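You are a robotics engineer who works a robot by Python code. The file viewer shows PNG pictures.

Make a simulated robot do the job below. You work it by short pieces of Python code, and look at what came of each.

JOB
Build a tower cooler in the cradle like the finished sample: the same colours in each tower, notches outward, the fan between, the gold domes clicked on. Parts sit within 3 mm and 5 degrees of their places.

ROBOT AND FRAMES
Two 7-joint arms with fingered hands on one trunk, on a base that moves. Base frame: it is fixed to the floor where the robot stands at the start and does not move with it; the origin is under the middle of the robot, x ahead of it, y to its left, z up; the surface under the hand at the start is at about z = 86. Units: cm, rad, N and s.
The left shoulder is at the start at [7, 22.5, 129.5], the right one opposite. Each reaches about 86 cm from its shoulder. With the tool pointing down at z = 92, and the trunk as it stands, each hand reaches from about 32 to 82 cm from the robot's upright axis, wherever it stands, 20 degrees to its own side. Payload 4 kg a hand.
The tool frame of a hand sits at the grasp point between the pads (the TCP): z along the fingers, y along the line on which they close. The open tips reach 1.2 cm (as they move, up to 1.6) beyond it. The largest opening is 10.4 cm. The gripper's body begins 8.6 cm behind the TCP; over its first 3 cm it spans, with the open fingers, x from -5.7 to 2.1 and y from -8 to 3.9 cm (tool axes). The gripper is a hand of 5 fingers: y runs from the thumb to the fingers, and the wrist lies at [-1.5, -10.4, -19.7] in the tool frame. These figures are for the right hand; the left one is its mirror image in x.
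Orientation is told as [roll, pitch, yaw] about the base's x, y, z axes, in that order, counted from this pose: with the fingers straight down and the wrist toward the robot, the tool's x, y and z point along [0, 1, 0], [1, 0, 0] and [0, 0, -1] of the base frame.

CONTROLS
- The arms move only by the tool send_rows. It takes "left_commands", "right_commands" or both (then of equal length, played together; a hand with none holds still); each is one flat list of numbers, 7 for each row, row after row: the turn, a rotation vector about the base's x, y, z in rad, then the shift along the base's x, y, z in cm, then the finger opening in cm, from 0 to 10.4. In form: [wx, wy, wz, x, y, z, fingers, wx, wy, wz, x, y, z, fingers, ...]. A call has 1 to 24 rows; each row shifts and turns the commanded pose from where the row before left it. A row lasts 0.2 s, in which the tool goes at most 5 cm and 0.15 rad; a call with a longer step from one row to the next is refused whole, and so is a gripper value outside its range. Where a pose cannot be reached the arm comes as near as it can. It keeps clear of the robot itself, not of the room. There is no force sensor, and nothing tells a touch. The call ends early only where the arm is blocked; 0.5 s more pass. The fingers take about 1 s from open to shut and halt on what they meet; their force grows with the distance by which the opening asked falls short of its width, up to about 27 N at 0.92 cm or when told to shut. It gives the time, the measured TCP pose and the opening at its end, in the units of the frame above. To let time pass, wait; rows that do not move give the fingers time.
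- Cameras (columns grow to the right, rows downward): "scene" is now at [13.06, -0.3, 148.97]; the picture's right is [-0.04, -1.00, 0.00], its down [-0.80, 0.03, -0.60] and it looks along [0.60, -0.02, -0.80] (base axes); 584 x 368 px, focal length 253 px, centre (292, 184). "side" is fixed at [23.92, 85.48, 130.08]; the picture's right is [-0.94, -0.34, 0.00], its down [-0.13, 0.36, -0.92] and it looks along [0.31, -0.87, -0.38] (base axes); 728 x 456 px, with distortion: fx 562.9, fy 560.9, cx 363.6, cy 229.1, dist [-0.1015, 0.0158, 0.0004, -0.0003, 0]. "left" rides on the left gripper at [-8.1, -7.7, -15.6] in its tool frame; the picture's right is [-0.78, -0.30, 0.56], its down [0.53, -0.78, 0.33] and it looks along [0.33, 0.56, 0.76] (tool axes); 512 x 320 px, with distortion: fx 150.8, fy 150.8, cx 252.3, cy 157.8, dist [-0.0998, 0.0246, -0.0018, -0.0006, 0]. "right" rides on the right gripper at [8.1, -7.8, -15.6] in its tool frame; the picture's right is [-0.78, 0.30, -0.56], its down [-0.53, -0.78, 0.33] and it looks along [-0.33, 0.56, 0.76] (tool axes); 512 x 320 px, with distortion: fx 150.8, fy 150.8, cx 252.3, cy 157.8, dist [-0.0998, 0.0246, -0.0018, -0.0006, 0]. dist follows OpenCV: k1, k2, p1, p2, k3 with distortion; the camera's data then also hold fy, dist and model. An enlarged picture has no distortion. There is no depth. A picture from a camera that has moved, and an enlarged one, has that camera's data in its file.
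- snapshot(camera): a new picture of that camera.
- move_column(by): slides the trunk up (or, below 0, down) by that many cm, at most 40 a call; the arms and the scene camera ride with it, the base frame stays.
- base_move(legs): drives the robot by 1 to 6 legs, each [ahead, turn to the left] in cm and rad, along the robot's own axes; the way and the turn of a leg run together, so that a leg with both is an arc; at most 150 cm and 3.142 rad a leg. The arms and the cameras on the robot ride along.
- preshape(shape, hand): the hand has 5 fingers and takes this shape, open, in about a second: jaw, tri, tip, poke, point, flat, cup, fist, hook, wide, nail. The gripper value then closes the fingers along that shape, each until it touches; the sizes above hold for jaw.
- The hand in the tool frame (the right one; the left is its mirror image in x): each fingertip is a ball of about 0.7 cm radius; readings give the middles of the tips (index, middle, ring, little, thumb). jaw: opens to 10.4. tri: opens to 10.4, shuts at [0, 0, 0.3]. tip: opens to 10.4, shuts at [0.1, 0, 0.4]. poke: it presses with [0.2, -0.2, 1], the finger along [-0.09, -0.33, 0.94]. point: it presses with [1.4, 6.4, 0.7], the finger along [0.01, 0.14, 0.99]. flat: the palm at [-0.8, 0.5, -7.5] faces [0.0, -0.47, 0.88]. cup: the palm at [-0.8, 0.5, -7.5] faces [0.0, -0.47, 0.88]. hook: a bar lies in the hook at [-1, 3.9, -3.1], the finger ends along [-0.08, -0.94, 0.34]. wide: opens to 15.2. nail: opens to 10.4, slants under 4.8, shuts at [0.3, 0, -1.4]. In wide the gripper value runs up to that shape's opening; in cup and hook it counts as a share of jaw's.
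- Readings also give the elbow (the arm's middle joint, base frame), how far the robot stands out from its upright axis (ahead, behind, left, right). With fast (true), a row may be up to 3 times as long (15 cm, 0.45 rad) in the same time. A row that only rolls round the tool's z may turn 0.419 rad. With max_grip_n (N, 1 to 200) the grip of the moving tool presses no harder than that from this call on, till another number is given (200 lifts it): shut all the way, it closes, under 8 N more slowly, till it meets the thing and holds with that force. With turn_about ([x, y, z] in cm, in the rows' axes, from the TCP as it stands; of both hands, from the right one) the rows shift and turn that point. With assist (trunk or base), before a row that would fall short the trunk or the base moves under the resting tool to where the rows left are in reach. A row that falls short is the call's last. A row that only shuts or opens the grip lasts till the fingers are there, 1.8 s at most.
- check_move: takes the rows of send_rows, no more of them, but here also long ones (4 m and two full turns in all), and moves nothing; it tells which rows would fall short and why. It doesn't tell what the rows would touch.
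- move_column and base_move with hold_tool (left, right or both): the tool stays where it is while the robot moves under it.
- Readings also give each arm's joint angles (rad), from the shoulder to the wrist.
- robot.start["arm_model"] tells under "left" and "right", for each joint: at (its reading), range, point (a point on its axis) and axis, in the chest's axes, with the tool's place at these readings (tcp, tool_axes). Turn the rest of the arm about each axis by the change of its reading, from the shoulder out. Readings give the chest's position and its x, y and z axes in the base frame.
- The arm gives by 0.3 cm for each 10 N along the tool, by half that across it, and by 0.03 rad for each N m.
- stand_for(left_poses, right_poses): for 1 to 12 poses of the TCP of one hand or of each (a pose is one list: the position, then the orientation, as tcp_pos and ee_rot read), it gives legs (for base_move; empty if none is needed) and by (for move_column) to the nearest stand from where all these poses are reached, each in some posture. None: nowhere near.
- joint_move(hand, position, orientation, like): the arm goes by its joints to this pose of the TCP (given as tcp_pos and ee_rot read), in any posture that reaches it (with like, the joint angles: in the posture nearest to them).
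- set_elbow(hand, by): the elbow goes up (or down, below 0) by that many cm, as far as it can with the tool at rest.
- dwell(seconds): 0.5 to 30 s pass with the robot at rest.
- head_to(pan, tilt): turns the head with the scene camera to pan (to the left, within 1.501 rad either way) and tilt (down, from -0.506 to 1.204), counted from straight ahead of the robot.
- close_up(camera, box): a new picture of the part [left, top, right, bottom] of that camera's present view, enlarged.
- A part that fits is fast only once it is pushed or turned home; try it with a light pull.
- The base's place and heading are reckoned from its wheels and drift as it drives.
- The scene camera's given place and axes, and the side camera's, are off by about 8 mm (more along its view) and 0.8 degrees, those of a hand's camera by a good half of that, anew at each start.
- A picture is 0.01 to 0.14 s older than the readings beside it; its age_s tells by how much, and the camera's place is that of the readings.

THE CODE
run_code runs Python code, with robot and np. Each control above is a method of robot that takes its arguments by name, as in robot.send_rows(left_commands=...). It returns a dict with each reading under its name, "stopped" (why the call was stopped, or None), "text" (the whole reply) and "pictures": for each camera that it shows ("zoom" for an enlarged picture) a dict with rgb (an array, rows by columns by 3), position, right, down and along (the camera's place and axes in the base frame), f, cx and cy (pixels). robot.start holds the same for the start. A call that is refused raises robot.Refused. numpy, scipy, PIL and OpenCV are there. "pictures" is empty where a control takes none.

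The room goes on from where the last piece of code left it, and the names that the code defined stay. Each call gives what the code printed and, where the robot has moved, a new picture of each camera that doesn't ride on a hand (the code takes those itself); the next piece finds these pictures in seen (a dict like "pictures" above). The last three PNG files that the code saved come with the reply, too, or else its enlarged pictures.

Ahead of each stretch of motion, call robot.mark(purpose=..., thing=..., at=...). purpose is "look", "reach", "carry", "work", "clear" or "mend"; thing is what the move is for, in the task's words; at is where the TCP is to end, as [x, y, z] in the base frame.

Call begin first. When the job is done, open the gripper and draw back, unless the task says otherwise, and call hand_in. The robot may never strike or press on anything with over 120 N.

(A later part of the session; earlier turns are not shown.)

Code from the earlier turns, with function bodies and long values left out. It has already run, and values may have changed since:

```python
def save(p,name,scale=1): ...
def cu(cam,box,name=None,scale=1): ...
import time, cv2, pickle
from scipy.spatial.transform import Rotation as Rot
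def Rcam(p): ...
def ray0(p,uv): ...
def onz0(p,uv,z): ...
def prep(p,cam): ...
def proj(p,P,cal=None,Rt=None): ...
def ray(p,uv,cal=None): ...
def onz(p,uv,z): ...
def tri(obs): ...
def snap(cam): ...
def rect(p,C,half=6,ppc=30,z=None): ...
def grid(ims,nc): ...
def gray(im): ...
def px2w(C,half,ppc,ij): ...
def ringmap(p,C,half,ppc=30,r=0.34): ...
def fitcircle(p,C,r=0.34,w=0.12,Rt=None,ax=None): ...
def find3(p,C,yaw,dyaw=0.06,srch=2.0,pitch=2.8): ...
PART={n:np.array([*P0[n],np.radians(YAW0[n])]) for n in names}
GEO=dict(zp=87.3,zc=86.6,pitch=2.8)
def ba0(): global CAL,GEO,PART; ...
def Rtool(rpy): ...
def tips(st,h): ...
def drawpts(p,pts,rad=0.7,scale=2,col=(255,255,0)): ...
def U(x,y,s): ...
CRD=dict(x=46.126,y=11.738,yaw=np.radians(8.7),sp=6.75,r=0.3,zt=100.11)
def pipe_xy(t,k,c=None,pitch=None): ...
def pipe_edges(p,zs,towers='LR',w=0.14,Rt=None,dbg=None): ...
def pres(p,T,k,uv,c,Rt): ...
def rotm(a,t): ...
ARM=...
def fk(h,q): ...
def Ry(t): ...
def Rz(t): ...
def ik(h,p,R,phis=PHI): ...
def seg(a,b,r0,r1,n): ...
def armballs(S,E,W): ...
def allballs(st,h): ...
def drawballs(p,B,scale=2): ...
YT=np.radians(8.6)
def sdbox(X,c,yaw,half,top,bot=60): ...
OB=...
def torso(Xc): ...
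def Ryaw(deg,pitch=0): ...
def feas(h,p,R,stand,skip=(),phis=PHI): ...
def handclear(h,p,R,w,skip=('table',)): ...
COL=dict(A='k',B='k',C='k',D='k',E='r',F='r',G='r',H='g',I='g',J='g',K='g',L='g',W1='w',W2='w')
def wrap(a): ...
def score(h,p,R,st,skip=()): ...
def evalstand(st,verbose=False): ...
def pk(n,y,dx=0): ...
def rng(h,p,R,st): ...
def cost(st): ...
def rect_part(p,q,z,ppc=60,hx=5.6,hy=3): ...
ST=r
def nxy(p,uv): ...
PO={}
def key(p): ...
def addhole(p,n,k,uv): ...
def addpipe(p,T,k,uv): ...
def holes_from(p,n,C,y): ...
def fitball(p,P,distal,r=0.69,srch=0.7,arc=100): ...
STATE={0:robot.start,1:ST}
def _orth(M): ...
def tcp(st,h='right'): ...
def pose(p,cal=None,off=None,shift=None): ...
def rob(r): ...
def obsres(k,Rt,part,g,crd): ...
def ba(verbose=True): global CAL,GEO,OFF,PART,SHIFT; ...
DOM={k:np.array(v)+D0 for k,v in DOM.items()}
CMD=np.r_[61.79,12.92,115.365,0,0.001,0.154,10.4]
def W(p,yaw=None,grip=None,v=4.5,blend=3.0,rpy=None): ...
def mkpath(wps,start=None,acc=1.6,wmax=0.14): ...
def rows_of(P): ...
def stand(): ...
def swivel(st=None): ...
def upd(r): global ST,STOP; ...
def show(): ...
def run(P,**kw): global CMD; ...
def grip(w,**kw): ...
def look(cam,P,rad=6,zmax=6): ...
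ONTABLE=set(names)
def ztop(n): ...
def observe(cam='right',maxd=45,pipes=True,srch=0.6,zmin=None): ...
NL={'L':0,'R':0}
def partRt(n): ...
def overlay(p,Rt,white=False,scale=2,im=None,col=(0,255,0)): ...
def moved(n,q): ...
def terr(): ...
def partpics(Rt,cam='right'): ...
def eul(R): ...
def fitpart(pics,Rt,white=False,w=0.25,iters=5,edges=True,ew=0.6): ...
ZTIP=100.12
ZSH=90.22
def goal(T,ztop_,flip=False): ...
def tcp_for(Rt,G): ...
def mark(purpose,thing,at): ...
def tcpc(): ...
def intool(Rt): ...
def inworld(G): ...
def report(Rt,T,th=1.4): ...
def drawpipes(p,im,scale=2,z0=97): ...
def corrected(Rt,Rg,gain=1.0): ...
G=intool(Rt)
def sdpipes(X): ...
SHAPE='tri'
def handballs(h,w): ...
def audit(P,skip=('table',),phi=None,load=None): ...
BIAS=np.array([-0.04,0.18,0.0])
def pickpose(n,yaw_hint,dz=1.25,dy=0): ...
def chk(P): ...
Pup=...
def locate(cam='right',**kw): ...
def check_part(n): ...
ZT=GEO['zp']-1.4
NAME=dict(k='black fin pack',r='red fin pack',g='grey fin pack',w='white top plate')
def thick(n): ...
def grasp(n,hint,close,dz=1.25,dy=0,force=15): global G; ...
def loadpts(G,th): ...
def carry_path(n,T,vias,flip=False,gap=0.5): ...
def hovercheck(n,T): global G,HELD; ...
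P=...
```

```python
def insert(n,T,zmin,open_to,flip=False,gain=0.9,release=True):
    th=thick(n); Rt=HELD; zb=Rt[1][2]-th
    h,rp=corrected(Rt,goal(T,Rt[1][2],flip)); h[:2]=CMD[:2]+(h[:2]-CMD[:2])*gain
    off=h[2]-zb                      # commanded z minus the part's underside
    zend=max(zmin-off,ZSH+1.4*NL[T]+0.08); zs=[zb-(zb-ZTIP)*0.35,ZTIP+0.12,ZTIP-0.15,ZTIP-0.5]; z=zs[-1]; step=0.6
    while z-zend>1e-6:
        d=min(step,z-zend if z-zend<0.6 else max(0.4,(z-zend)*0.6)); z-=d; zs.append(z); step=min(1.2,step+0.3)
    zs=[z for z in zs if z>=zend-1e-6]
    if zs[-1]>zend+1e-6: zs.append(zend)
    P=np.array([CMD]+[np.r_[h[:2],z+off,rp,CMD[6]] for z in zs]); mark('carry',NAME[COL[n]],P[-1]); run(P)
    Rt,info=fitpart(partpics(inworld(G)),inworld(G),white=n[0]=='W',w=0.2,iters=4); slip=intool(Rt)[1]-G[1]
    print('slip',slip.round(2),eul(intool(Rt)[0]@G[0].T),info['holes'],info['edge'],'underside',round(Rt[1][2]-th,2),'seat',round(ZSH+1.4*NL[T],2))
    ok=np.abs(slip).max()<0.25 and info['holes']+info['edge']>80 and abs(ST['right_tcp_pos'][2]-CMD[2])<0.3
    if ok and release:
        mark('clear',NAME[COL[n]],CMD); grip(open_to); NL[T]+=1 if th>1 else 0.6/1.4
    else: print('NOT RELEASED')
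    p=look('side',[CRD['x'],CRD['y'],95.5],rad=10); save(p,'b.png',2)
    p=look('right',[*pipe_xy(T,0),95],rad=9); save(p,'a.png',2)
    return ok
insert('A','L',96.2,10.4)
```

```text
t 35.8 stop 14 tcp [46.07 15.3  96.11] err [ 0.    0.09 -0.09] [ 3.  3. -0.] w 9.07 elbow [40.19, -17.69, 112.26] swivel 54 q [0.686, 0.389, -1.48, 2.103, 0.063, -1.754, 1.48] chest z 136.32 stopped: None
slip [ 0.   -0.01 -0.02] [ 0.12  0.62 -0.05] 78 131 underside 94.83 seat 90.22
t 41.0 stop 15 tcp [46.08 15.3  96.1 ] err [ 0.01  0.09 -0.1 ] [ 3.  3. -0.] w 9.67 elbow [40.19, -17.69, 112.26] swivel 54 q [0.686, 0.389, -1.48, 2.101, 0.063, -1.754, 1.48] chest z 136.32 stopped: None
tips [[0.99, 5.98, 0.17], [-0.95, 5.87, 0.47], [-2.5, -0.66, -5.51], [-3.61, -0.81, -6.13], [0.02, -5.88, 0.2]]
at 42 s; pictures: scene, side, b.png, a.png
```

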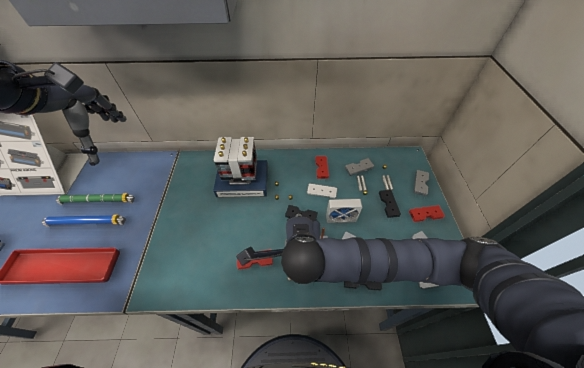

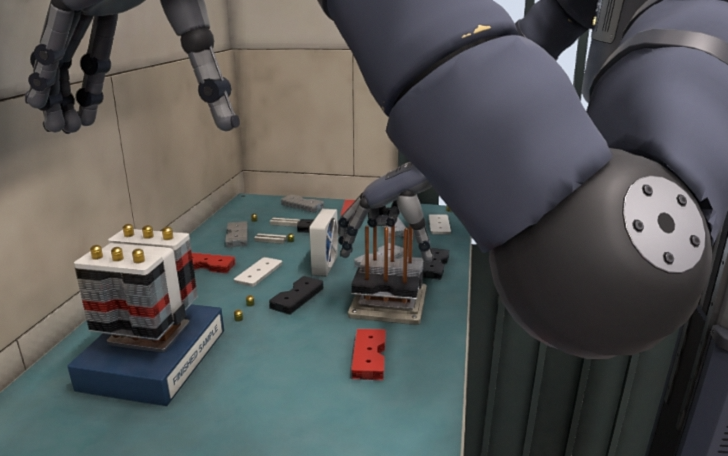

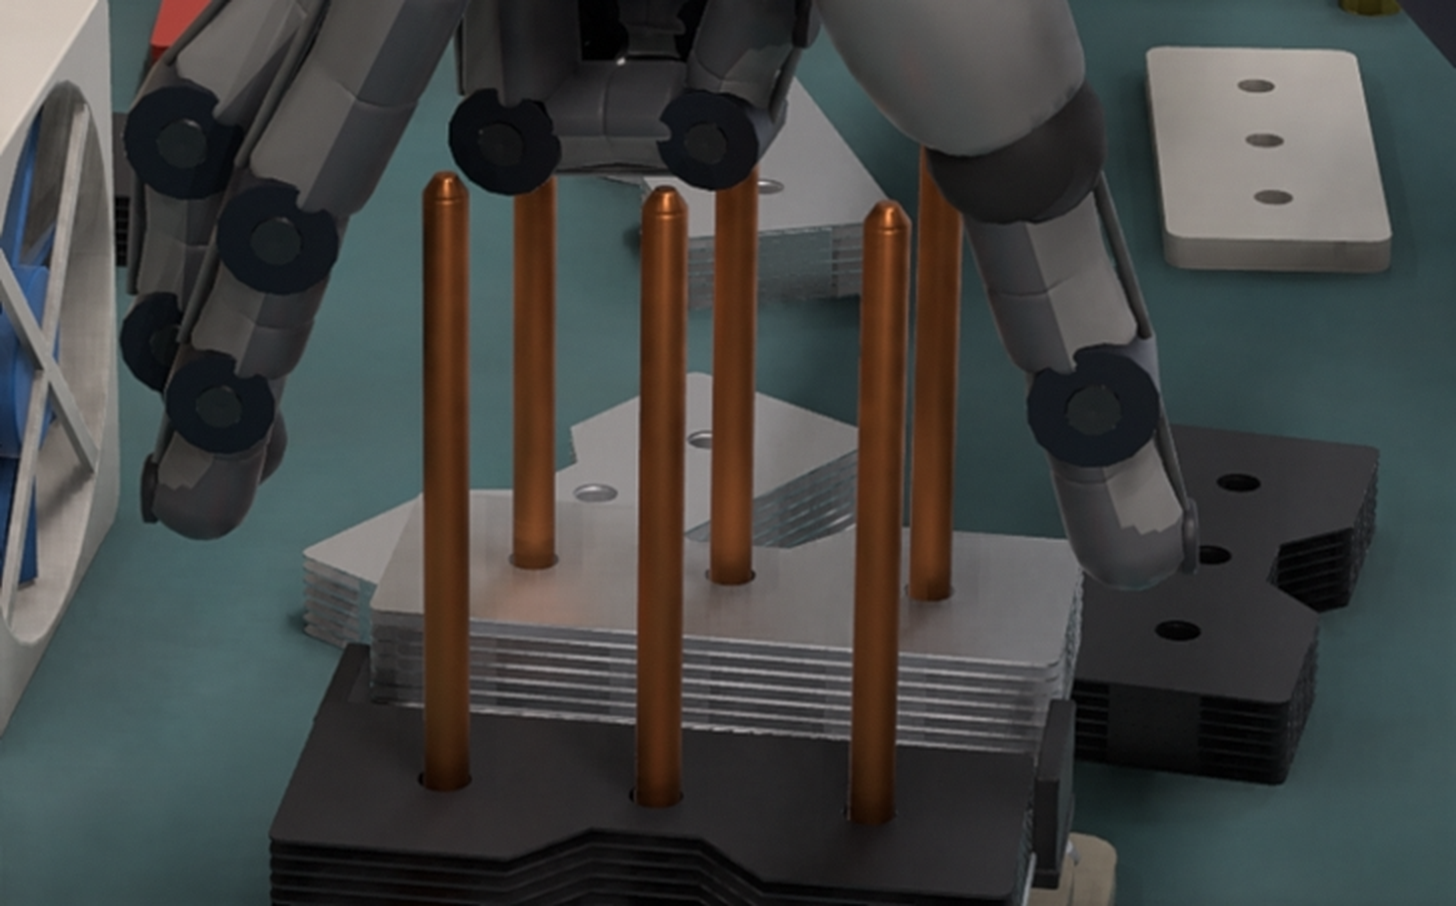

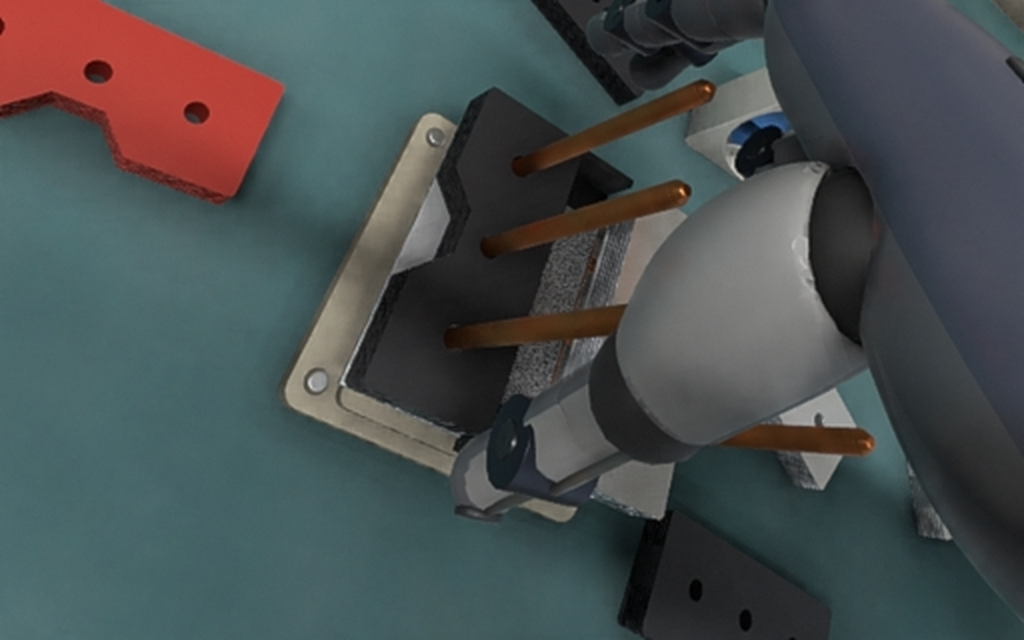

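```python
RAILS=[(np.array([75.6,-3.75]),),(np.array([76.9,-12.2]),)]
def neighbours(P,n):
    worst=(99,None)
    for x in P:
        B=handballs('right',x[6]); X=x[:3]+B[:,:3]@Rtool(x[3:6]).T
        for m in ONTABLE-{n}: worst=min(worst,(round(float((sdbox(X,PART[m][:2],PART[m][2],(4.8,2),ztop(m))-B[:,3]).min()),2),m))
        for m,xy in DOM.items():
            if m!=n: worst=min(worst,(round(float((sdbox(X,xy,0,(.65,.65),ZT+1.5)-B[:,3]).min()),2),m))
        for (c,) in RAILS: worst=min(worst,(round(float((sdbox(X,c,YT,(3,1.1),ZT+0.9)-B[:,3]).min()),2),'rail'))
    print('nearest loose thing',worst)
def reach_path(n,hint,vias,opening,dz=1.25,dy=0,up=103.3,high=8):
    g,y=pickpose(n,hint,dz,dy); a=CMD[3:6].copy(); rp=np.array([0,0,np.radians(y)])
    wps=[W([*CMD[:2],up],v=3,blend=1.5)]+[W(p,rpy=a+(rp-a)*f,blend=5,grip=CMD[6]+(opening-CMD[6])*min(1,f*1.3)) for p,f in vias]+[W(g+[0,0,high],y,opening,blend=4),W(g+[0,0,2.7],v=3)]
    P=mkpath(wps); e=np.r_[g,rp,opening]; audit(np.vstack([P[2:],e])); neighbours([e,P[-1]],n); print(P[::2][:,[0,1,2,5]].round(1).tolist())
    return P
P=reach_path('L',-58,[([50,2,103.3],0.4)],10.4)
if chk(P):
    mark('reach','grey fin pack',P[-1]-[0,0,2.7,0,0,0,0]); run(P); time.sleep(0.7); Rt=check_part('L')
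```

```text
rows 13 hand {'pipes': 1.7} arm {'rwall': 3.1} joint margin (-0.02, 6)
nearest loose thing (3.76, 'G')
[[46.1, 15.2, 96.2, 0.1], [46.1, 15.2, 100.0, 0.1], [47.2, 11.3, 103.3, 0.0], [49.5, 3.7, 103.1, -0.3], [51.5, -3.9, 100.9, -0.5], [53.5, -11.6, 97.8, -0.8], [55.1, -17.8, 93.7, -1.0], [55.1, -18.0, 90.0, -1.0]]
time: 46.7
left_tcp_pos: [52.27, 53.57, 122.5]
left_ee_rot: [-0.003, 0.001, 0.156]
left_gripper_width: 10.37
left_shape: jaw
left_fingertips: [[-0.58, 5.83, 0.31], [1.1, 5.93, 0.38], [2.75, 5.93, 0.04], [4.32, 5.7, -1.88], [0.0, -5.87, 0.2]]
left_joint angles: [0.613, 0.834, -0.037, 2.075, 0.876, -1.847, 0.407]
left_elbow: [22.52, 60.59, 119.77]
right_tcp_pos: [53.24, -11.85, 97.49]
right_ee_rot: [-0.008, 0.004, -0.815]
right_gripper_width: 9.67
right_shape: tri
right_fingertips: [[0.99, 5.98, 0.17], [-0.95, 5.87, 0.47], [-2.5, -0.66, -5.51], [-3.61, -0.81, -6.13], [0.02, -5.88, 0.2]]
right_joint angles: [0.499, 0.949, -1.037, 2.173, 0.307, -1.834, 1.96]
right_elbow: [33.32, -34.12, 118.9]
right joints allow a turn about the tool's z of: [0.873, -1.571]
trunk travel left (down, up): [-86.0, 8.0]
robot x, y, heading: [8.28, 11.14, 0.153]
stands out: [57.7, 27.0, 55.1, 55.4]
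chest position: [7.98, 11.32, 136.48]
chest axes: [[0.9877, 0.1565, 0.0007], [-0.1565, 0.9877, -0.0028], [-0.0012, 0.0026, 1.0]]
head pan, tilt: [-0.038, 0.925]
stopped in row 12 (right hand): the arm was blocked; the commanded pose is now the measured one
t 46.7 stop 16 tcp [ 53.24 -11.85  97.49] err [-1.85  6.1   7.5 ] [ -2.   9. 201.] w 9.67 elbow [33.32, -34.12, 118.9] swivel 72 q [0.499, 0.949, -1.037, 2.173, 0.307, -1.834, 1.96] chest z 136.48 stopped: stopped in row 12 (right hand): the arm was blocked; the commanded pose is now the measured one
Traceback (most recent call last):
  File "code41", line 19, in <module>
    mark('reach','grey fin pack',P[-1]-[0,0,2.7,0,0,0,0]); run(P); time.sleep(0.7); Rt=check_part('L')
                                                           ~~~^^^
  File "code24", line 64, in run
    if r['stopped']: print(r['text']); show(); raise RuntimeError('stopped')
                                               ^^^^^^^^^^^^^^^^^^^^^^^^^^^^^
RuntimeError: stopped
at 47 s; pictures: scene, side
```

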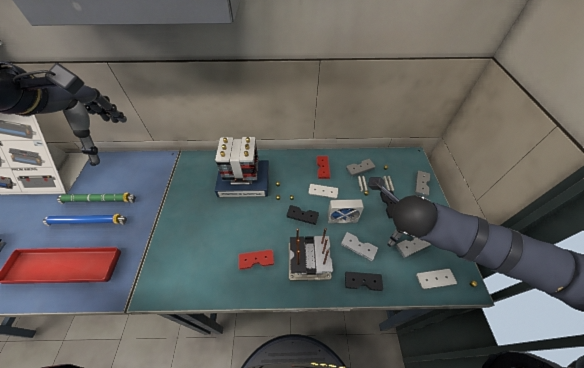

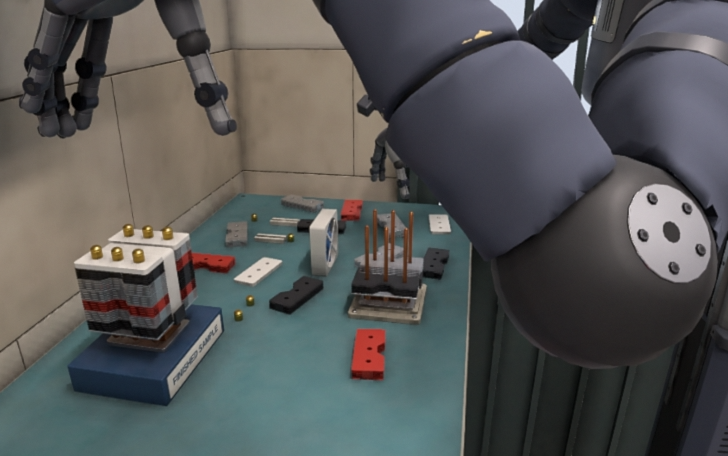

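```python
r=robot.snapshot(camera='scene'); print(r['text'][:900])
def armat(x,phis):
    st=stand(); Rb=Rz(st[2]); tb=np.array([st[0],st[1],129.5+st[3]])
    s=ik('right',Rb.T@(np.array(x[:3])-tb),Rb.T@Rtool(x[3:6]),np.radians(phis))
    if s is None: print('none'); return
    q,E,Wr=s; Ew=E@Rb.T+tb
    for ph,qq,e in zip(phis,q,Ew): print(ph,qq.round(2),e.round(1),'wall',OB['rwall'](e).round(1))
armat(np.r_[ST['right_tcp_pos'],ST['right_ee_rot']],[30,40,50,60,72])
g,y=pickpose('L',-58); armat(np.r_[g+[0,0,2.7],0,0,np.radians(y)],[20,30,40,50,60,72,80])
g,y=pickpose('L',32); armat(np.r_[g+[0,0,2.7],0,0,np.radians(y)],[20,30,40,50,60,72])
print('path at swivel 54')
for x in P: armat(x,[54])
```

```text
taken
30 [-0.01  0.44 -0.3   2.18 -0.21 -1.87  1.26] [ 22.1 -23.  106.4] wall 19.1
40 [ 0.05  0.59 -0.42  2.18 -0.09 -1.89  1.42] [ 24.4 -26.6 108.7] wall 15.3
50 [ 0.14  0.72 -0.56  2.18  0.04 -1.9   1.59] [ 26.9 -29.6 111.4] wall 11.9
60 [ 0.27  0.84 -0.74  2.18  0.16 -1.88  1.76] [ 29.5 -31.9 114.6] wall 9.3
72 [ 0.49  0.95 -1.02  2.18  0.3  -1.84  1.95] [ 32.9 -33.7 118.9] wall 7.0
20 [-0.09  0.26 -0.05  1.91 -0.36 -1.6   1.23] [ 18.9 -18.4 104.6] wall 24.3
30 [-0.07  0.4  -0.17  1.91 -0.25 -1.65  1.37] [ 20.1 -22.3 105.9] wall 20.2
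40 [-0.04  0.54 -0.29  1.91 -0.15 -1.68  1.51] [ 21.8 -25.9 107.8] wall 16.4
50 [ 0.02  0.67 -0.43  1.91 -0.04 -1.69  1.66] [ 23.8 -28.9 110.1] wall 13.1
60 [ 0.11  0.79 -0.59  1.91  0.08 -1.69  1.81] [ 26.2 -31.4 112.7] wall 10.2
72 [ 0.28  0.91 -0.85  1.91  0.21 -1.66  1.98] [ 29.4 -33.6 116.3] wall 7.7
80 [ 0.43  0.98 -1.06  1.91  0.29 -1.63  2.1 ] [ 31.6 -34.4 118.8] wall 6.5
20 [-0.14  0.23  0.43  1.84  0.71 -1.32 -0.75] [ 17.  -18.4 104.6] wall 24.5
30 [-0.19  0.35  0.33  1.84  0.78 -1.22 -0.64] [ 16.2 -22.4 106. ] wall 20.7
40 [-0.24  0.48  0.24  1.84  0.83 -1.12 -0.53] [ 16.  -26.1 107.8] wall 17.0
50 [-0.27  0.62  0.15  1.84  0.88 -1.01 -0.42] [ 16.3 -29.7 110.1] wall 13.5
60 [-0.28  0.75  0.05  1.84  0.92 -0.9  -0.32] [ 17.2 -32.8 112.8] wall 10.2
72 [-0.28  0.91 -0.09  1.84  0.94 -0.76 -0.18] [ 18.8 -36.  116.4] wall 6.8
path at swivel 54
54 [ 0.68  0.4  -1.47  2.1   0.06 -1.75  1.47] [ 39.6 -17.7 112.4] wall 21.9
54 [ 0.69  0.4  -1.45  2.13  0.08 -1.78  1.46] [ 40.  -17.5 112.6] wall 22.0
54 [ 0.72  0.39 -1.42  2.18  0.12 -1.85  1.44] [ 40.8 -17.  113.2] wall 22.4
54 [ 0.76  0.37 -1.37  2.24  0.18 -1.93  1.43] [ 41.6 -16.5 114. ] wall 22.7
54 [ 0.73  0.45 -1.31  2.28  0.17 -1.97  1.48] [ 40.8 -19.  114. ] wall 20.4
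54 [ 0.67  0.53 -1.23  2.31  0.17 -2.    1.52] [ 39.4 -21.7 113.9] wall 17.9
54 [ 0.61  0.6  -1.14  2.33  0.16 -2.02  1.55] [ 37.7 -24.2 113.8] wall 15.7
54 [ 0.52  0.67 -1.03  2.32  0.14 -2.01  1.58] [ 35.4 -26.6 113.6] wall 13.7
54 [ 0.41  0.72 -0.9   2.29  0.12 -1.97  1.6 ] [ 32.8 -28.5 113.3] wall 12.2
54 [ 0.29  0.76 -0.77  2.24  0.1  -1.93  1.62] [ 30.3 -29.8 113. ] wall 11.2
54 [ 0.2   0.77 -0.63  2.18  0.08 -1.89  1.64] [ 28.1 -30.6 112.7] wall 10.8
54 [ 0.12  0.77 -0.51  2.1   0.08 -1.85  1.66] [ 26.5 -31.  112.4] wall 10.7
54 [ 0.07  0.75 -0.46  2.01  0.05 -1.79  1.69] [ 25.4 -30.7 111.9] wall 11.1
54 [ 0.06  0.73 -0.48  1.94  0.02 -1.72  1.71] [ 24.9 -30.3 111.3] wall 11.6
54 [ 0.05  0.72 -0.49  1.91  0.01 -1.69  1.72] [ 24.7 -30.  111.1] wall 11.9
at 49 s; pictures: none, as the robot has not moved
```

```python
P5=P.copy()
mark('mend','right elbow away from the wall',ST['right_tcp_pos'])
r=robot.set_elbow(hand='right',by=-8); upd(r); CMD=np.r_[np.array(ST['right_tcp_pos'])-BIAS,ST['right_ee_rot'],10.4]; show(); print(r['text'])
def simarm(q,P,st,wt=np.ones(7),k=0.0,kb=0.0,mb=0.3,qrest=None,sub=3):
    Rb=Rz(st[2]); tb=np.array([st[0],st[1],129.5+st[3]]); q=np.array(q,float); rg=ARM['right']['rng']; mid=rg.mean(1) if qrest is None else qrest; out=[]
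    for a,b in zip(P[:-1],P[1:]):
        for x in np.linspace(a,b,sub+1)[1:]:
            pt=Rb.T@(x[:3]-tb); Rt_=Rb.T@Rtool(x[3:6])
            for it in range(2):
                p,R,Pj,A=fk('right',q); J=np.r_[np.cross(A,p-Pj).T/50,A.T]; e=np.r_[(pt-p)/50,Rot.from_matrix(Rt_@R.T).as_rotvec()]
                Wi=np.diag(1/wt); Jp=Wi@J.T@np.linalg.inv(J@Wi@J.T+1e-6*np.eye(6)); dq=Jp@e
                if it==0:
                    z=k*(mid-q)+kb*(np.maximum(0,rg[:,0]+mb-q)-np.maximum(0,q-rg[:,1]+mb)); dq=dq+(np.eye(7)-Jp@J)@z/sub
                q=q+dq
        out.append(q.copy())
    return np.array(out)
def sw(q): return swivel({'right_joint angles':q})
def X(s): return np.r_[STATE[s]['right_tcp_pos'],STATE[s]['right_ee_rot'],10.4]
def stnd(s):
    C=np.array(STATE[s]['chest axes']); c=STATE[s]['chest position']; return (c[0],c[1],np.arctan2(C[0][1],C[0][0]),c[2]-129.5)
DATA=[(1,2,mkpath([W([80.96,19.7,95],1.5,blend=4),W([80.96,19.7,90],1.5,v=3)],start=X(1))),
 (5,6,mkpath([W([62,14,103.3],6,blend=6),W([49,9.2,103],8,blend=2),W([47,8.9,101.9],8,v=2)],start=X(5))),
 (9,10,Pup),(12,13,mkpath([W([56.9,27,90.3],v=2.5,blend=1.5),W([56,25.5,99.5],48.6,blend=5),W([52,20.5,104],29.6,blend=5),W([46,15.1,103.9],8.3,blend=1.2),W([46,15.1,101.9],v=1)],start=X(12))),
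 (15,16,P5[:11]),(7,8,np.linspace(X(7),X(8),10)),(13,14,np.linspace(X(13),X(14),10)),(2,3,np.linspace(X(2),X(3),6))]
print('real',[(swivel(STATE[a]),swivel(STATE[b])) for a,b,_ in DATA])
for kw in [{},dict(k=0.02),dict(k=0.1),dict(kb=0.5),dict(kb=2),dict(wt=np.array([4,4,2,2,1,1,1.])),dict(wt=np.array([1,1,1,1,4,4,4.])),dict(wt=np.array([1,1,1,1,1,9,1.]))]:
    print(kw,[sw(simarm(STATE[a]['right_joint angles'],Pp,stnd(a),**kw)[-1]) for a,b,Pp in DATA])
```

```text
t 50.1 stop 17 tcp [ 53.4  -11.98  97.47] err [-0.04  0.18  0.  ] [0. 0. 0.] w 9.67 elbow [27.34, -29.9, 111.39] swivel 50 q [0.147, 0.716, -0.571, 2.176, 0.038, -1.899, 1.595] chest z 136.45 stopped: None
time: 50.1
left_tcp_pos: [52.12, 53.39, 122.69]
left_ee_rot: [0.001, 0.0, 0.157]
left_gripper_width: 10.37
left_shape: jaw
left_fingertips: [[-0.58, 5.83, 0.31], [1.1, 5.93, 0.38], [2.75, 5.93, 0.04], [4.32, 5.7, -1.88], [0.0, -5.87, 0.2]]
left_joint angles: [0.62, 0.834, -0.038, 2.075, 0.878, -1.852, 0.407]
left_elbow: [21.9, 60.89, 119.51]
right_tcp_pos: [53.4, -11.98, 97.47]
right_ee_rot: [-0.009, 0.007, -0.814]
right_gripper_width: 9.67
right_shape: tri
right_fingertips: [[0.99, 5.98, 0.17], [-0.95, 5.87, 0.47], [-2.5, -0.66, -5.51], [-3.61, -0.81, -6.13], [0.02, -5.88, 0.2]]
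right_joint angles: [0.147, 0.716, -0.571, 2.176, 0.038, -1.899, 1.595]
right_elbow: [27.34, -29.9, 111.39]
trunk travel left (down, up): [-86.0, 8.0]
robot x, y, heading: [8.28, 11.14, 0.153]
stands out: [57.8, 27.0, 54.8, 51.0]
chest position: [8.27, 10.97, 136.45]
chest axes: [[0.9876, 0.1572, -0.0001], [-0.1572, 0.9876, -0.0003], [0.0, 0.0003, 1.0]]
head pan, tilt: [-0.038, 0.925]
real [(46, 59), (60, 59), (60, 65), (64, 54), (54, 72), (59, 60), (54, 54), (59, 59)]
{} [47, 59, 65, 53, 70, 60, 54, 60]
{'k': 0.02} [42, 52, 57, 46, 62, 53, 47, 55]
{'k': 0.1} [28, 32, 38, 26, 37, 34, 25, 38]
{'kb': 0.5} [50, 60, 65, 54, 73, 60, 55, 60]
{'kb': 2} [57, 60, 66, 57, 82, 60, 59, 60]
{'wt': array([4., 4., 2., 2., 1., 1., 1.])} [50, 61, 61, 56, 74, 60, 55, 60]
{'wt': array([1., 1., 1., 1., 4., 4., 4.])} [47, 60, 71, 48, 57, 60, 55, 61]
{'wt': array([1., 1., 1., 1., 1., 9., 1.])} [25, 90, 25, 115, 71, 58, 52, 64]
at 50 s; pictures: scene, side
```

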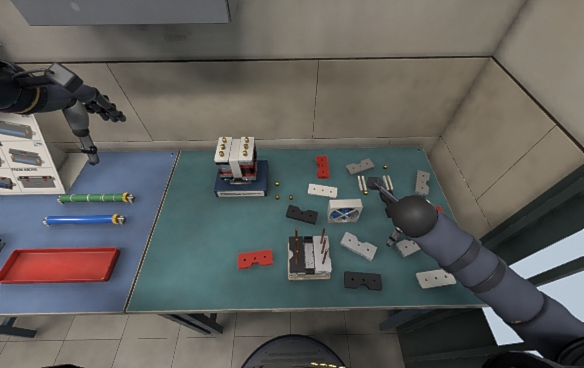

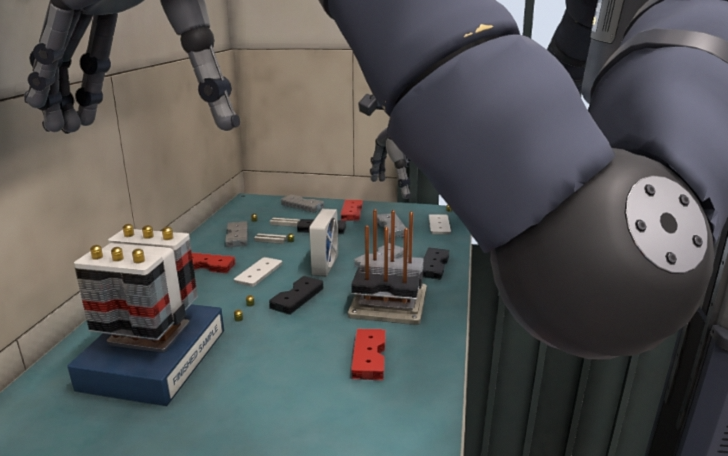

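```python
def audit(P,skip=('table',),load=None,q0=None,trim=(0,0),st=None,quiet=False):
    global QEND
    st=st or stand(); Rb=Rz(st[2]); tb=np.array([st[0],st[1],129.5+st[3]]); rg=ARM['right']['rng']; worst={}; wa={}
    Q=simarm(ST['right_joint angles'] if q0 is None else q0,P,st,kb=0.8); QEND=Q[-1]
    for q in Q:
        p,R,Pj,A=fk('right',q); B=np.vstack([seg(Pj[1],Pj[3],7,7,5),np.r_[Pj[3],7.5][None],seg(Pj[3],Pj[5],5.5,4,10)]); Xw=B[:,:3]@Rb.T+tb
        for k,f in OB.items(): wa[k]=min(wa.get(k,99),(f(Xw)-B[:,3]).min())
        wa['torso']=min(wa.get('torso',99),(torso(B[4:,:3])-B[4:,3]).min())
    Pt=P[trim[0]:len(P)-trim[1]]
    for x in np.vstack([Pt[0][None]]+[np.linspace(a,b,4)[1:] for a,b in zip(Pt[:-1],Pt[1:])]):
        R=Rtool(x[3:6]); B=handballs('right',x[6]); Xh=x[:3]+B[:,:3]@R.T
        for k,f in OB.items():
            if k in skip: continue
            worst[k]=min(worst.get(k,99),(f(Xh)-B[:,3]).min())
            if load is not None: worst['load-'+k]=min(worst.get('load-'+k,99),f(x[:3]+load@R.T).min())
    m=np.minimum(Q-rg[:,0],rg[:,1]-Q); jm=float(m.min()); j=int(np.unravel_index(m.argmin(),m.shape)[1])+1
    ok=min(worst.values())>0.5 and min(wa.values())>1.5 and wa['rwall']>2.5 and jm>0.05
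    if not quiet: print('OK' if ok else 'NOT OK','rows',len(P)-1,'hand',{k:round(float(v),1) for k,v in worst.items() if v<3},'arm',{k:round(float(v),1) for k,v in wa.items() if v<6},'joint',j,round(jm,2),'swivel end',sw(Q[-1]))
    return ok
g,y=pickpose('L',-58)
P=mkpath([W(g+[0,0,5.5],y,blend=3,v=3.5),W(g+[0,0,2.7],v=2.5)]); ok=audit(np.vstack([P,np.r_[g,P[-1,3:]]]))
if ok and chk(P):
    mark('reach','grey fin pack',g); run(P); time.sleep(0.7); Rt=check_part('L')
```

```text
OK rows 6 hand {} arm {'rwall': 3.3} joint 6 0.13 swivel end 54
t 54.3 stop 18 tcp [ 55.09 -17.7   89.86] err [ 0.    0.25 -0.13] [-5. -1.  2.] w 9.67 elbow [24.77, -29.91, 110.82] swivel 53 q [0.052, 0.7, -0.497, 1.918, -0.01, -1.703, 1.721] chest z 136.45 stopped: None
right [('D', 3, [-0.04, -0.12]), ('G', 3, [-0.04, -0.12]), ('J', 3, [0.0, -0.21])]
offset [ 2.24 -1.12  1.95  0.03  0.12 -0.01  0.    0.    0.  ] res 0.29 true-cmd [ 0.03  0.37 -0.13]
L off [ 0.    -0.014 -0.045] [ 0.18 -0.2   0.02] 42 180
at 57 s; pictures: scene, side, a.png
```

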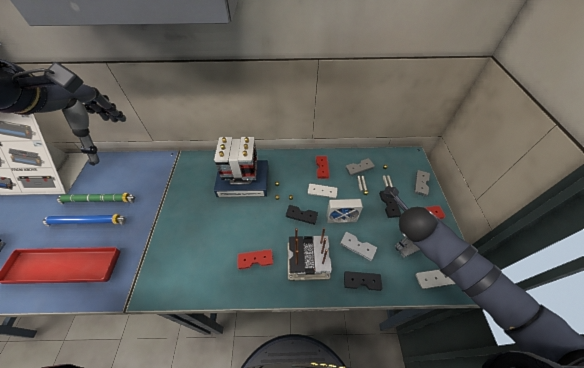

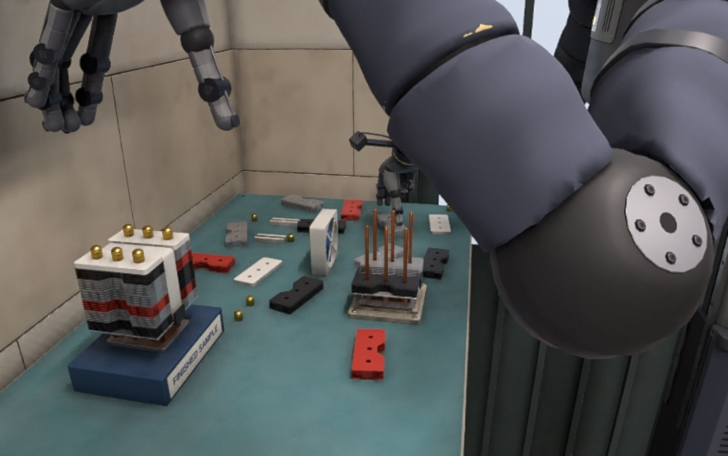

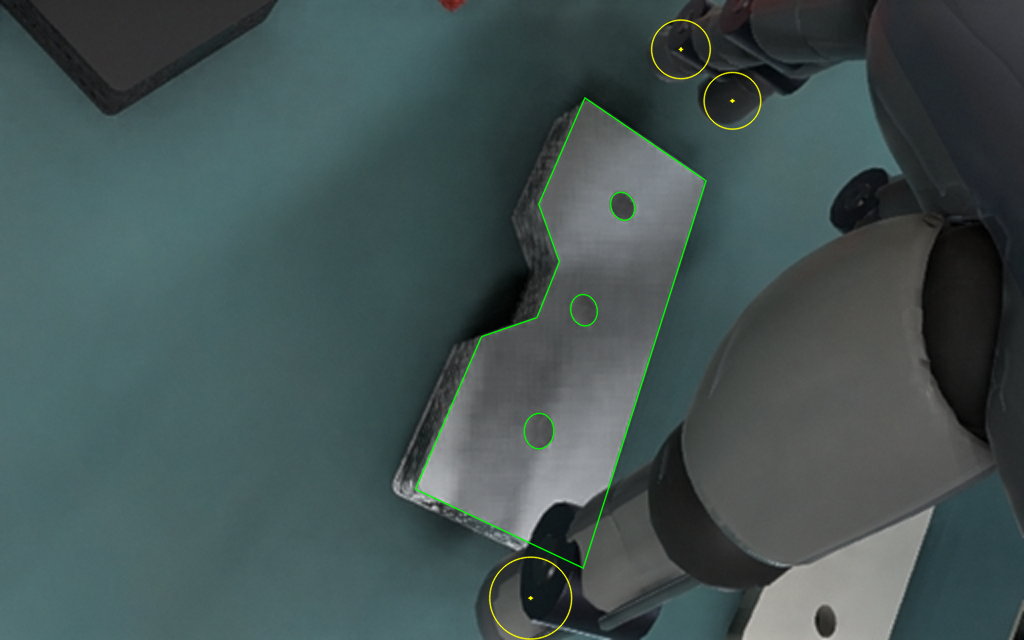

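```python
BIAS=np.array([0.01,0.33,-0.10])
def carry_path(n,T,vias,flip=False,gap=0.5,over=1.5):
    h,rp=tcp_for(goal(T,ZTIP+gap+thick(n),flip),G); h=h-BIAS; a=CMD[3:6].copy()
    wps=[W(CMD[:3]+[0,0,3],v=2.5,blend=1.5)]+[W(p,rpy=a+(rp-a)*f,blend=5) for p,f in vias]+[W(h+[0,0,over],rpy=rp,blend=1.0),W(h,v=0.8)]
    P=mkpath(wps); ok=audit(P,load=loadpts(G,thick(n)),trim=(2,2)); return P,ok
if grasp('L',-58,8.4):
    P,ok=carry_path('L','L',[([56,-12,97],0.45),([52,2,103.2],0.95)]); print(P[:,[0,1,2,5]])
```

```text
t 57.8 stop 19 tcp [ 55.1  -17.68  87.13] err [ 0.07  0.45 -0.28] [-4.  0.  2.] w 9.67 elbow [24.54, -29.3, 110.14] swivel 53 q [0.038, 0.675, -0.513, 1.848, -0.04, -1.637, 1.738] chest z 136.45 stopped: None
t 58.8 stop 20 tcp [ 55.08 -17.7   87.17] err [ 0.05  0.43 -0.24] [-4. -3.  2.] w 9.15 elbow [24.4, -29.38, 110.25] swivel 53 q [0.038, 0.677, -0.513, 1.85, -0.042, -1.637, 1.738] chest z 136.45 stopped: None
tips [[0.91, 5.29, 0.44], [-0.91, 5.4, 0.38], [-2.47, -0.74, -5.62], [-3.61, -0.81, -6.13], [0.0, -5.24, 0.31]]
held [-0.02  0.07 -0.15] [ 0.33 -0.42  0.07] 46 148 in tool [-0.04 -0.02 -0.11]
NOT OK rows 15 hand {'pipes': 2.2, 'load-pipes': 2.0} arm {'rwall': 1.6} joint 6 0.08 swivel end 33
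[[ 55.025 -18.129  87.406  -1.016]
 [ 55.025 -18.129  88.661  -1.016]
 [ 55.116 -17.556  91.023  -0.967]
 [ 55.356 -16.048  92.646  -0.838]
 [ 55.61  -14.454  94.361  -0.701]
 [ 55.77  -12.727  96.055  -0.564]
 [ 55.449 -10.321  97.642  -0.427]
 [ 54.632  -7.214  99.12   -0.29 ]
 [ 53.696  -3.937 100.571  -0.153]
 [ 52.714  -0.565 102.019  -0.016]
 [ 51.25    3.448 103.041   0.084]
 [ 49.478   7.463 103.329   0.12 ]
 [ 47.682  11.354 103.421   0.137]
 [ 46.406  14.117 103.486   0.149]
 [ 45.972  15.058 102.741   0.154]
 [ 45.972  15.058 102.008   0.154]]
at 59 s; pictures: scene, side, a.png
```

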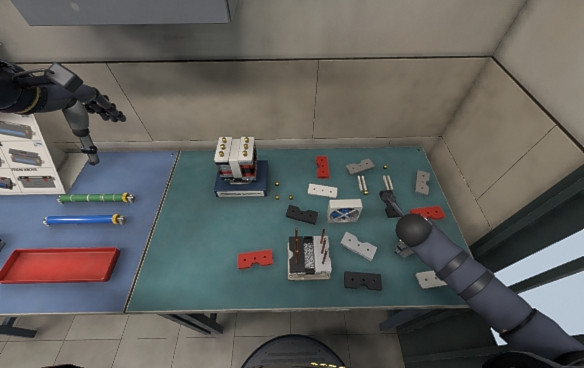

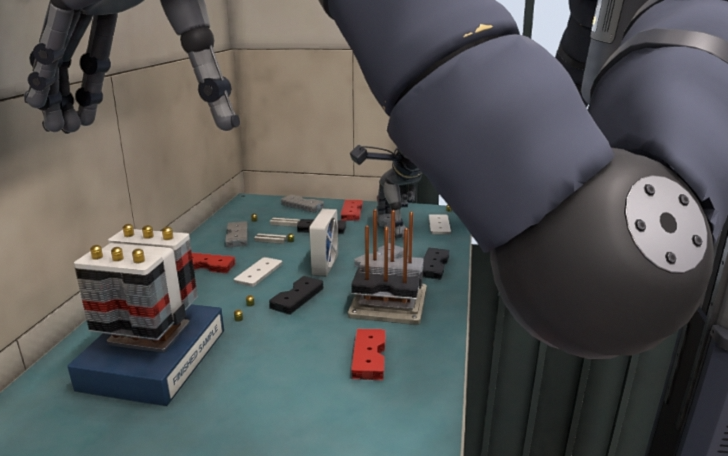

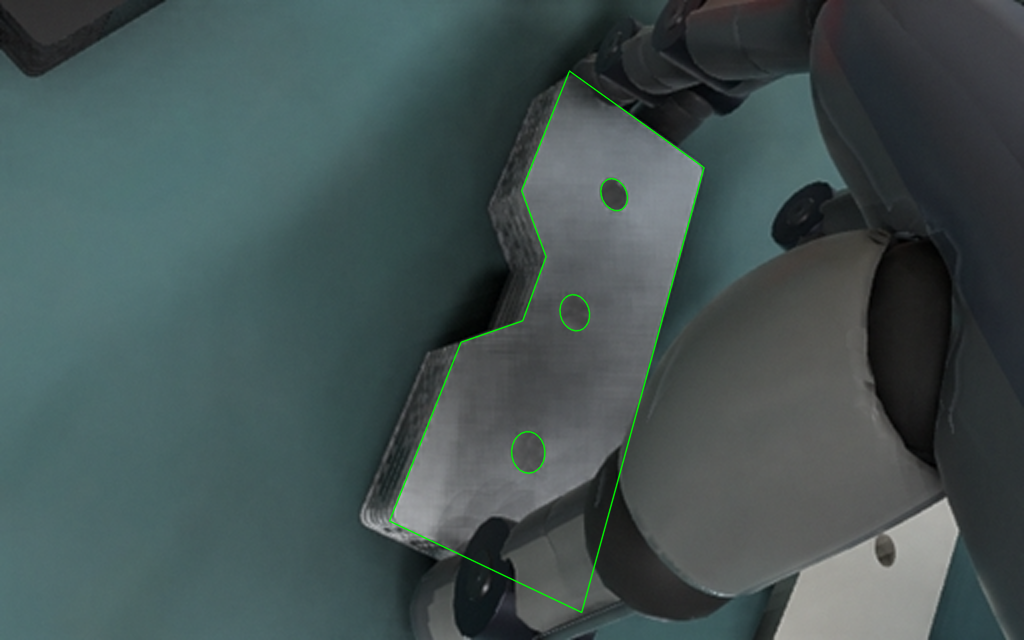

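```python
def margins(P,load=None,q0=None,trim=(0,0),st=None,skip=('table',)):
    st=st or stand(); Rb=Rz(st[2]); tb=np.array([st[0],st[1],129.5+st[3]]); rg=ARM['right']['rng']
    Q=simarm(ST['right_joint angles'] if q0 is None else q0,P,st,kb=0.8,sub=2); Bs=[]
    for q in Q:
        p,R,Pj,A=fk('right',q); Bs.append(np.vstack([seg(Pj[1],Pj[3],7,7,5),np.r_[Pj[3],7.5][None],seg(Pj[3],Pj[5],5.5,4,10)]))
    Bs=np.array(Bs); Xw=Bs[...,:3]@Rb.T+tb; wa={k:float((f(Xw)-Bs[...,3]).min()) for k,f in OB.items()}
    wa['torso']=float((torso(Bs[:,4:,:3])-Bs[:,4:,3]).min())
    Pt=P[trim[0]:len(P)-trim[1]]; Xs=[];Ls=[]
    for x in np.vstack([Pt[0][None]]+[np.linspace(a,b,4)[1:] for a,b in zip(Pt[:-1],Pt[1:])]):
        R=Rtool(x[3:6]); B=hb(round(x[6],1),SHAPE); Xs.append(np.c_[x[:3]+B[:,:3]@R.T,B[:,3]])
        if load is not None: Xs.append(np.c_[x[:3]+load@R.T,np.zeros(len(load))])
    Xs=np.vstack(Xs); wh={k:float((f(Xs[:,:3])-Xs[:,3]).min()) for k,f in OB.items() if k not in skip}
    m=np.minimum(Q-rg[:,0],rg[:,1]-Q); m[:,3]=np.minimum(m[:,3],Q[:,3]-0.2)
    return dict(hand=wh,arm=wa,jm=float(m.min()),j=int(np.unravel_index(m.argmin(),m.shape)[1])+1,q=Q[-1],Q=Q)
from functools import lru_cache
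@lru_cache(None)
def hb(w,shape): return handballs('right',w)
def okay(m): return min(m['hand'].values())>0.5 and min(m['arm'].values())>1.5 and m['arm']['rwall']>2.5 and m['jm']>0.05
def tell(P,m): print('OK' if okay(m) else 'NOT OK','rows',len(P)-1,'hand',{k:round(v,1) for k,v in m['hand'].items() if v<3},'arm',{k:round(v,1) for k,v in m['arm'].items() if v<6},'joint',m['j'],round(m['jm'],2),'swivel end',sw(m['q']))
def pcost(P,m):
    L=np.linalg.norm(np.diff(P[:,:3],axis=0),axis=1).sum(); h=m['hand']
    return (L*0.25+len(P)*0.3+sum(4*max(0,(2.5 if k in('fan','sample') else 1.8)-v)**2 for k,v in h.items())+sum(2*max(0,(5 if k=='rwall' else 3.5)-v)**2 for k,v in m['arm'].items())+400*max(0,0.13-m['jm'])**2*10)
def optimise(build,x0,sd,load=None,trim=(2,2),n=150,**kw):
    rs=np.random.RandomState(0); best=None; x0=np.array(x0,float); sd=np.array(sd,float)
    for i in range(n):
        x=x0 if best is None else best[1]+sd*rs.randn(len(x0))*(rs.rand(len(x0))<0.5)*(1 if i<n*0.6 else 0.4)
        P=build(x); m=margins(P,load,trim=trim,**kw); c=pcost(P,m)
        if best is None or c<best[0]: best=(c,x,P,m)
    tell(best[2],best[3]); print('vias',best[1].round(2).tolist()); return best[2],best[3]
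def carry_path(n,T,vias,flip=False,gap=0.5,over=1.5,nopt=150):
    h,rp=tcp_for(goal(T,ZTIP+gap+thick(n),flip),G); h=h-BIAS; a=CMD[3:6].copy()
    def build(x):
        x=x.reshape(-1,4); f=np.maximum.accumulate(np.clip(x[:,3],0,1))
        return mkpath([W(CMD[:3]+[0,0,3.2],v=2.5,blend=1.5)]+[W([p[0],p[1],np.clip(p[2],CMD[2]+4,h[2]+over+1)],rpy=a+(rp-a)*ff,blend=6) for p,ff in zip(x,f)]+[W(h+[0,0,over],rpy=rp,blend=1.0),W(h,v=0.8)])
    P,m=optimise(build,np.ravel([[*p,f] for p,f in vias]),[1.5,2,1.5,.08]*len(vias),loadpts(G,thick(n)),n=nopt); return P,okay(m)
t0=time.time(); P,ok=carry_path('L','L',[([55,-9,97],0.25),([52,3,103.2],0.7)]); print(time.time()-t0); print(P[:,[0,1,2,5]])
```

```text
OK rows 16 hand {'fan': 2.5, 'pipes': 1.6} arm {'rwall': 4.4} joint 6 0.09 swivel end 34
vias [54.77, -9.71, 94.16, 0.1, 55.18, 2.87, 102.83, 1.08]
12.430418729782104
[[ 55.025 -18.129  87.406  -1.016]
 [ 55.025 -18.129  88.698  -1.016]
 [ 54.988 -16.93   91.106  -1.   ]
 [ 54.869 -12.997  92.78   -0.945]
 [ 54.806  -9.156  94.631  -0.832]
 [ 54.849  -7.217  95.879  -0.692]
 [ 54.903  -5.554  97.024  -0.553]
 [ 54.958  -3.891  98.169  -0.413]
 [ 55.013  -2.227  99.314  -0.274]
 [ 55.067  -0.564 100.46   -0.134]
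 [ 55.08    1.155 101.608   0.005]
 [ 53.744   4.451 102.719   0.128]
 [ 51.213   8.122 103.12    0.154]
 [ 48.563  11.629 103.316   0.154]
 [ 46.652  14.158 103.458   0.154]
 [ 45.972  15.058 102.755   0.154]
 [ 45.972  15.058 102.008   0.154]]
at 59 s; pictures: none, as the robot has not moved
```

```python
if ok and chk(P):
    mark('carry','grey fin pack',P[-1]); run(P); hovercheck('L','L')
```

```text
t 62.5 stop 21 tcp [ 45.88  15.44 102.08] err [-0.09  0.38  0.07] [10. -3.  1.] w 9.07 elbow [34.3, -15.34, 107.8] swivel 34 q [0.445, 0.29, -1.124, 2.227, -0.073, -1.88, 1.122] chest z 136.46 stopped: None
right [('C', 3, [-0.12, 0.04]), ('E', 3, [-0.08, 0.08]), ('L', 25), ('R', 0)]
offset [-1.62 -0.19  1.44  0.08 -0.03 -0.07  0.   -0.02 -1.96] res 0.16 true-cmd [-0.01  0.35  0.01]
in hand moved [0.03 0.05 0.02] [-0.1   0.83  0.15] {'holes': 104, 'edge': 127, 'sd': [0.003, 0.002, 0.001, 0.01, 0.009, 0.019], 'bias': [0.01, 0.001]}
hole bottoms - pipe tips [[0.023, 0.103, 0.571], [0.022, 0.11, 0.587], [0.021, 0.116, 0.603]] tilt deg 1.31
at 62 s; pictures: scene, side, a.png, b.png
```

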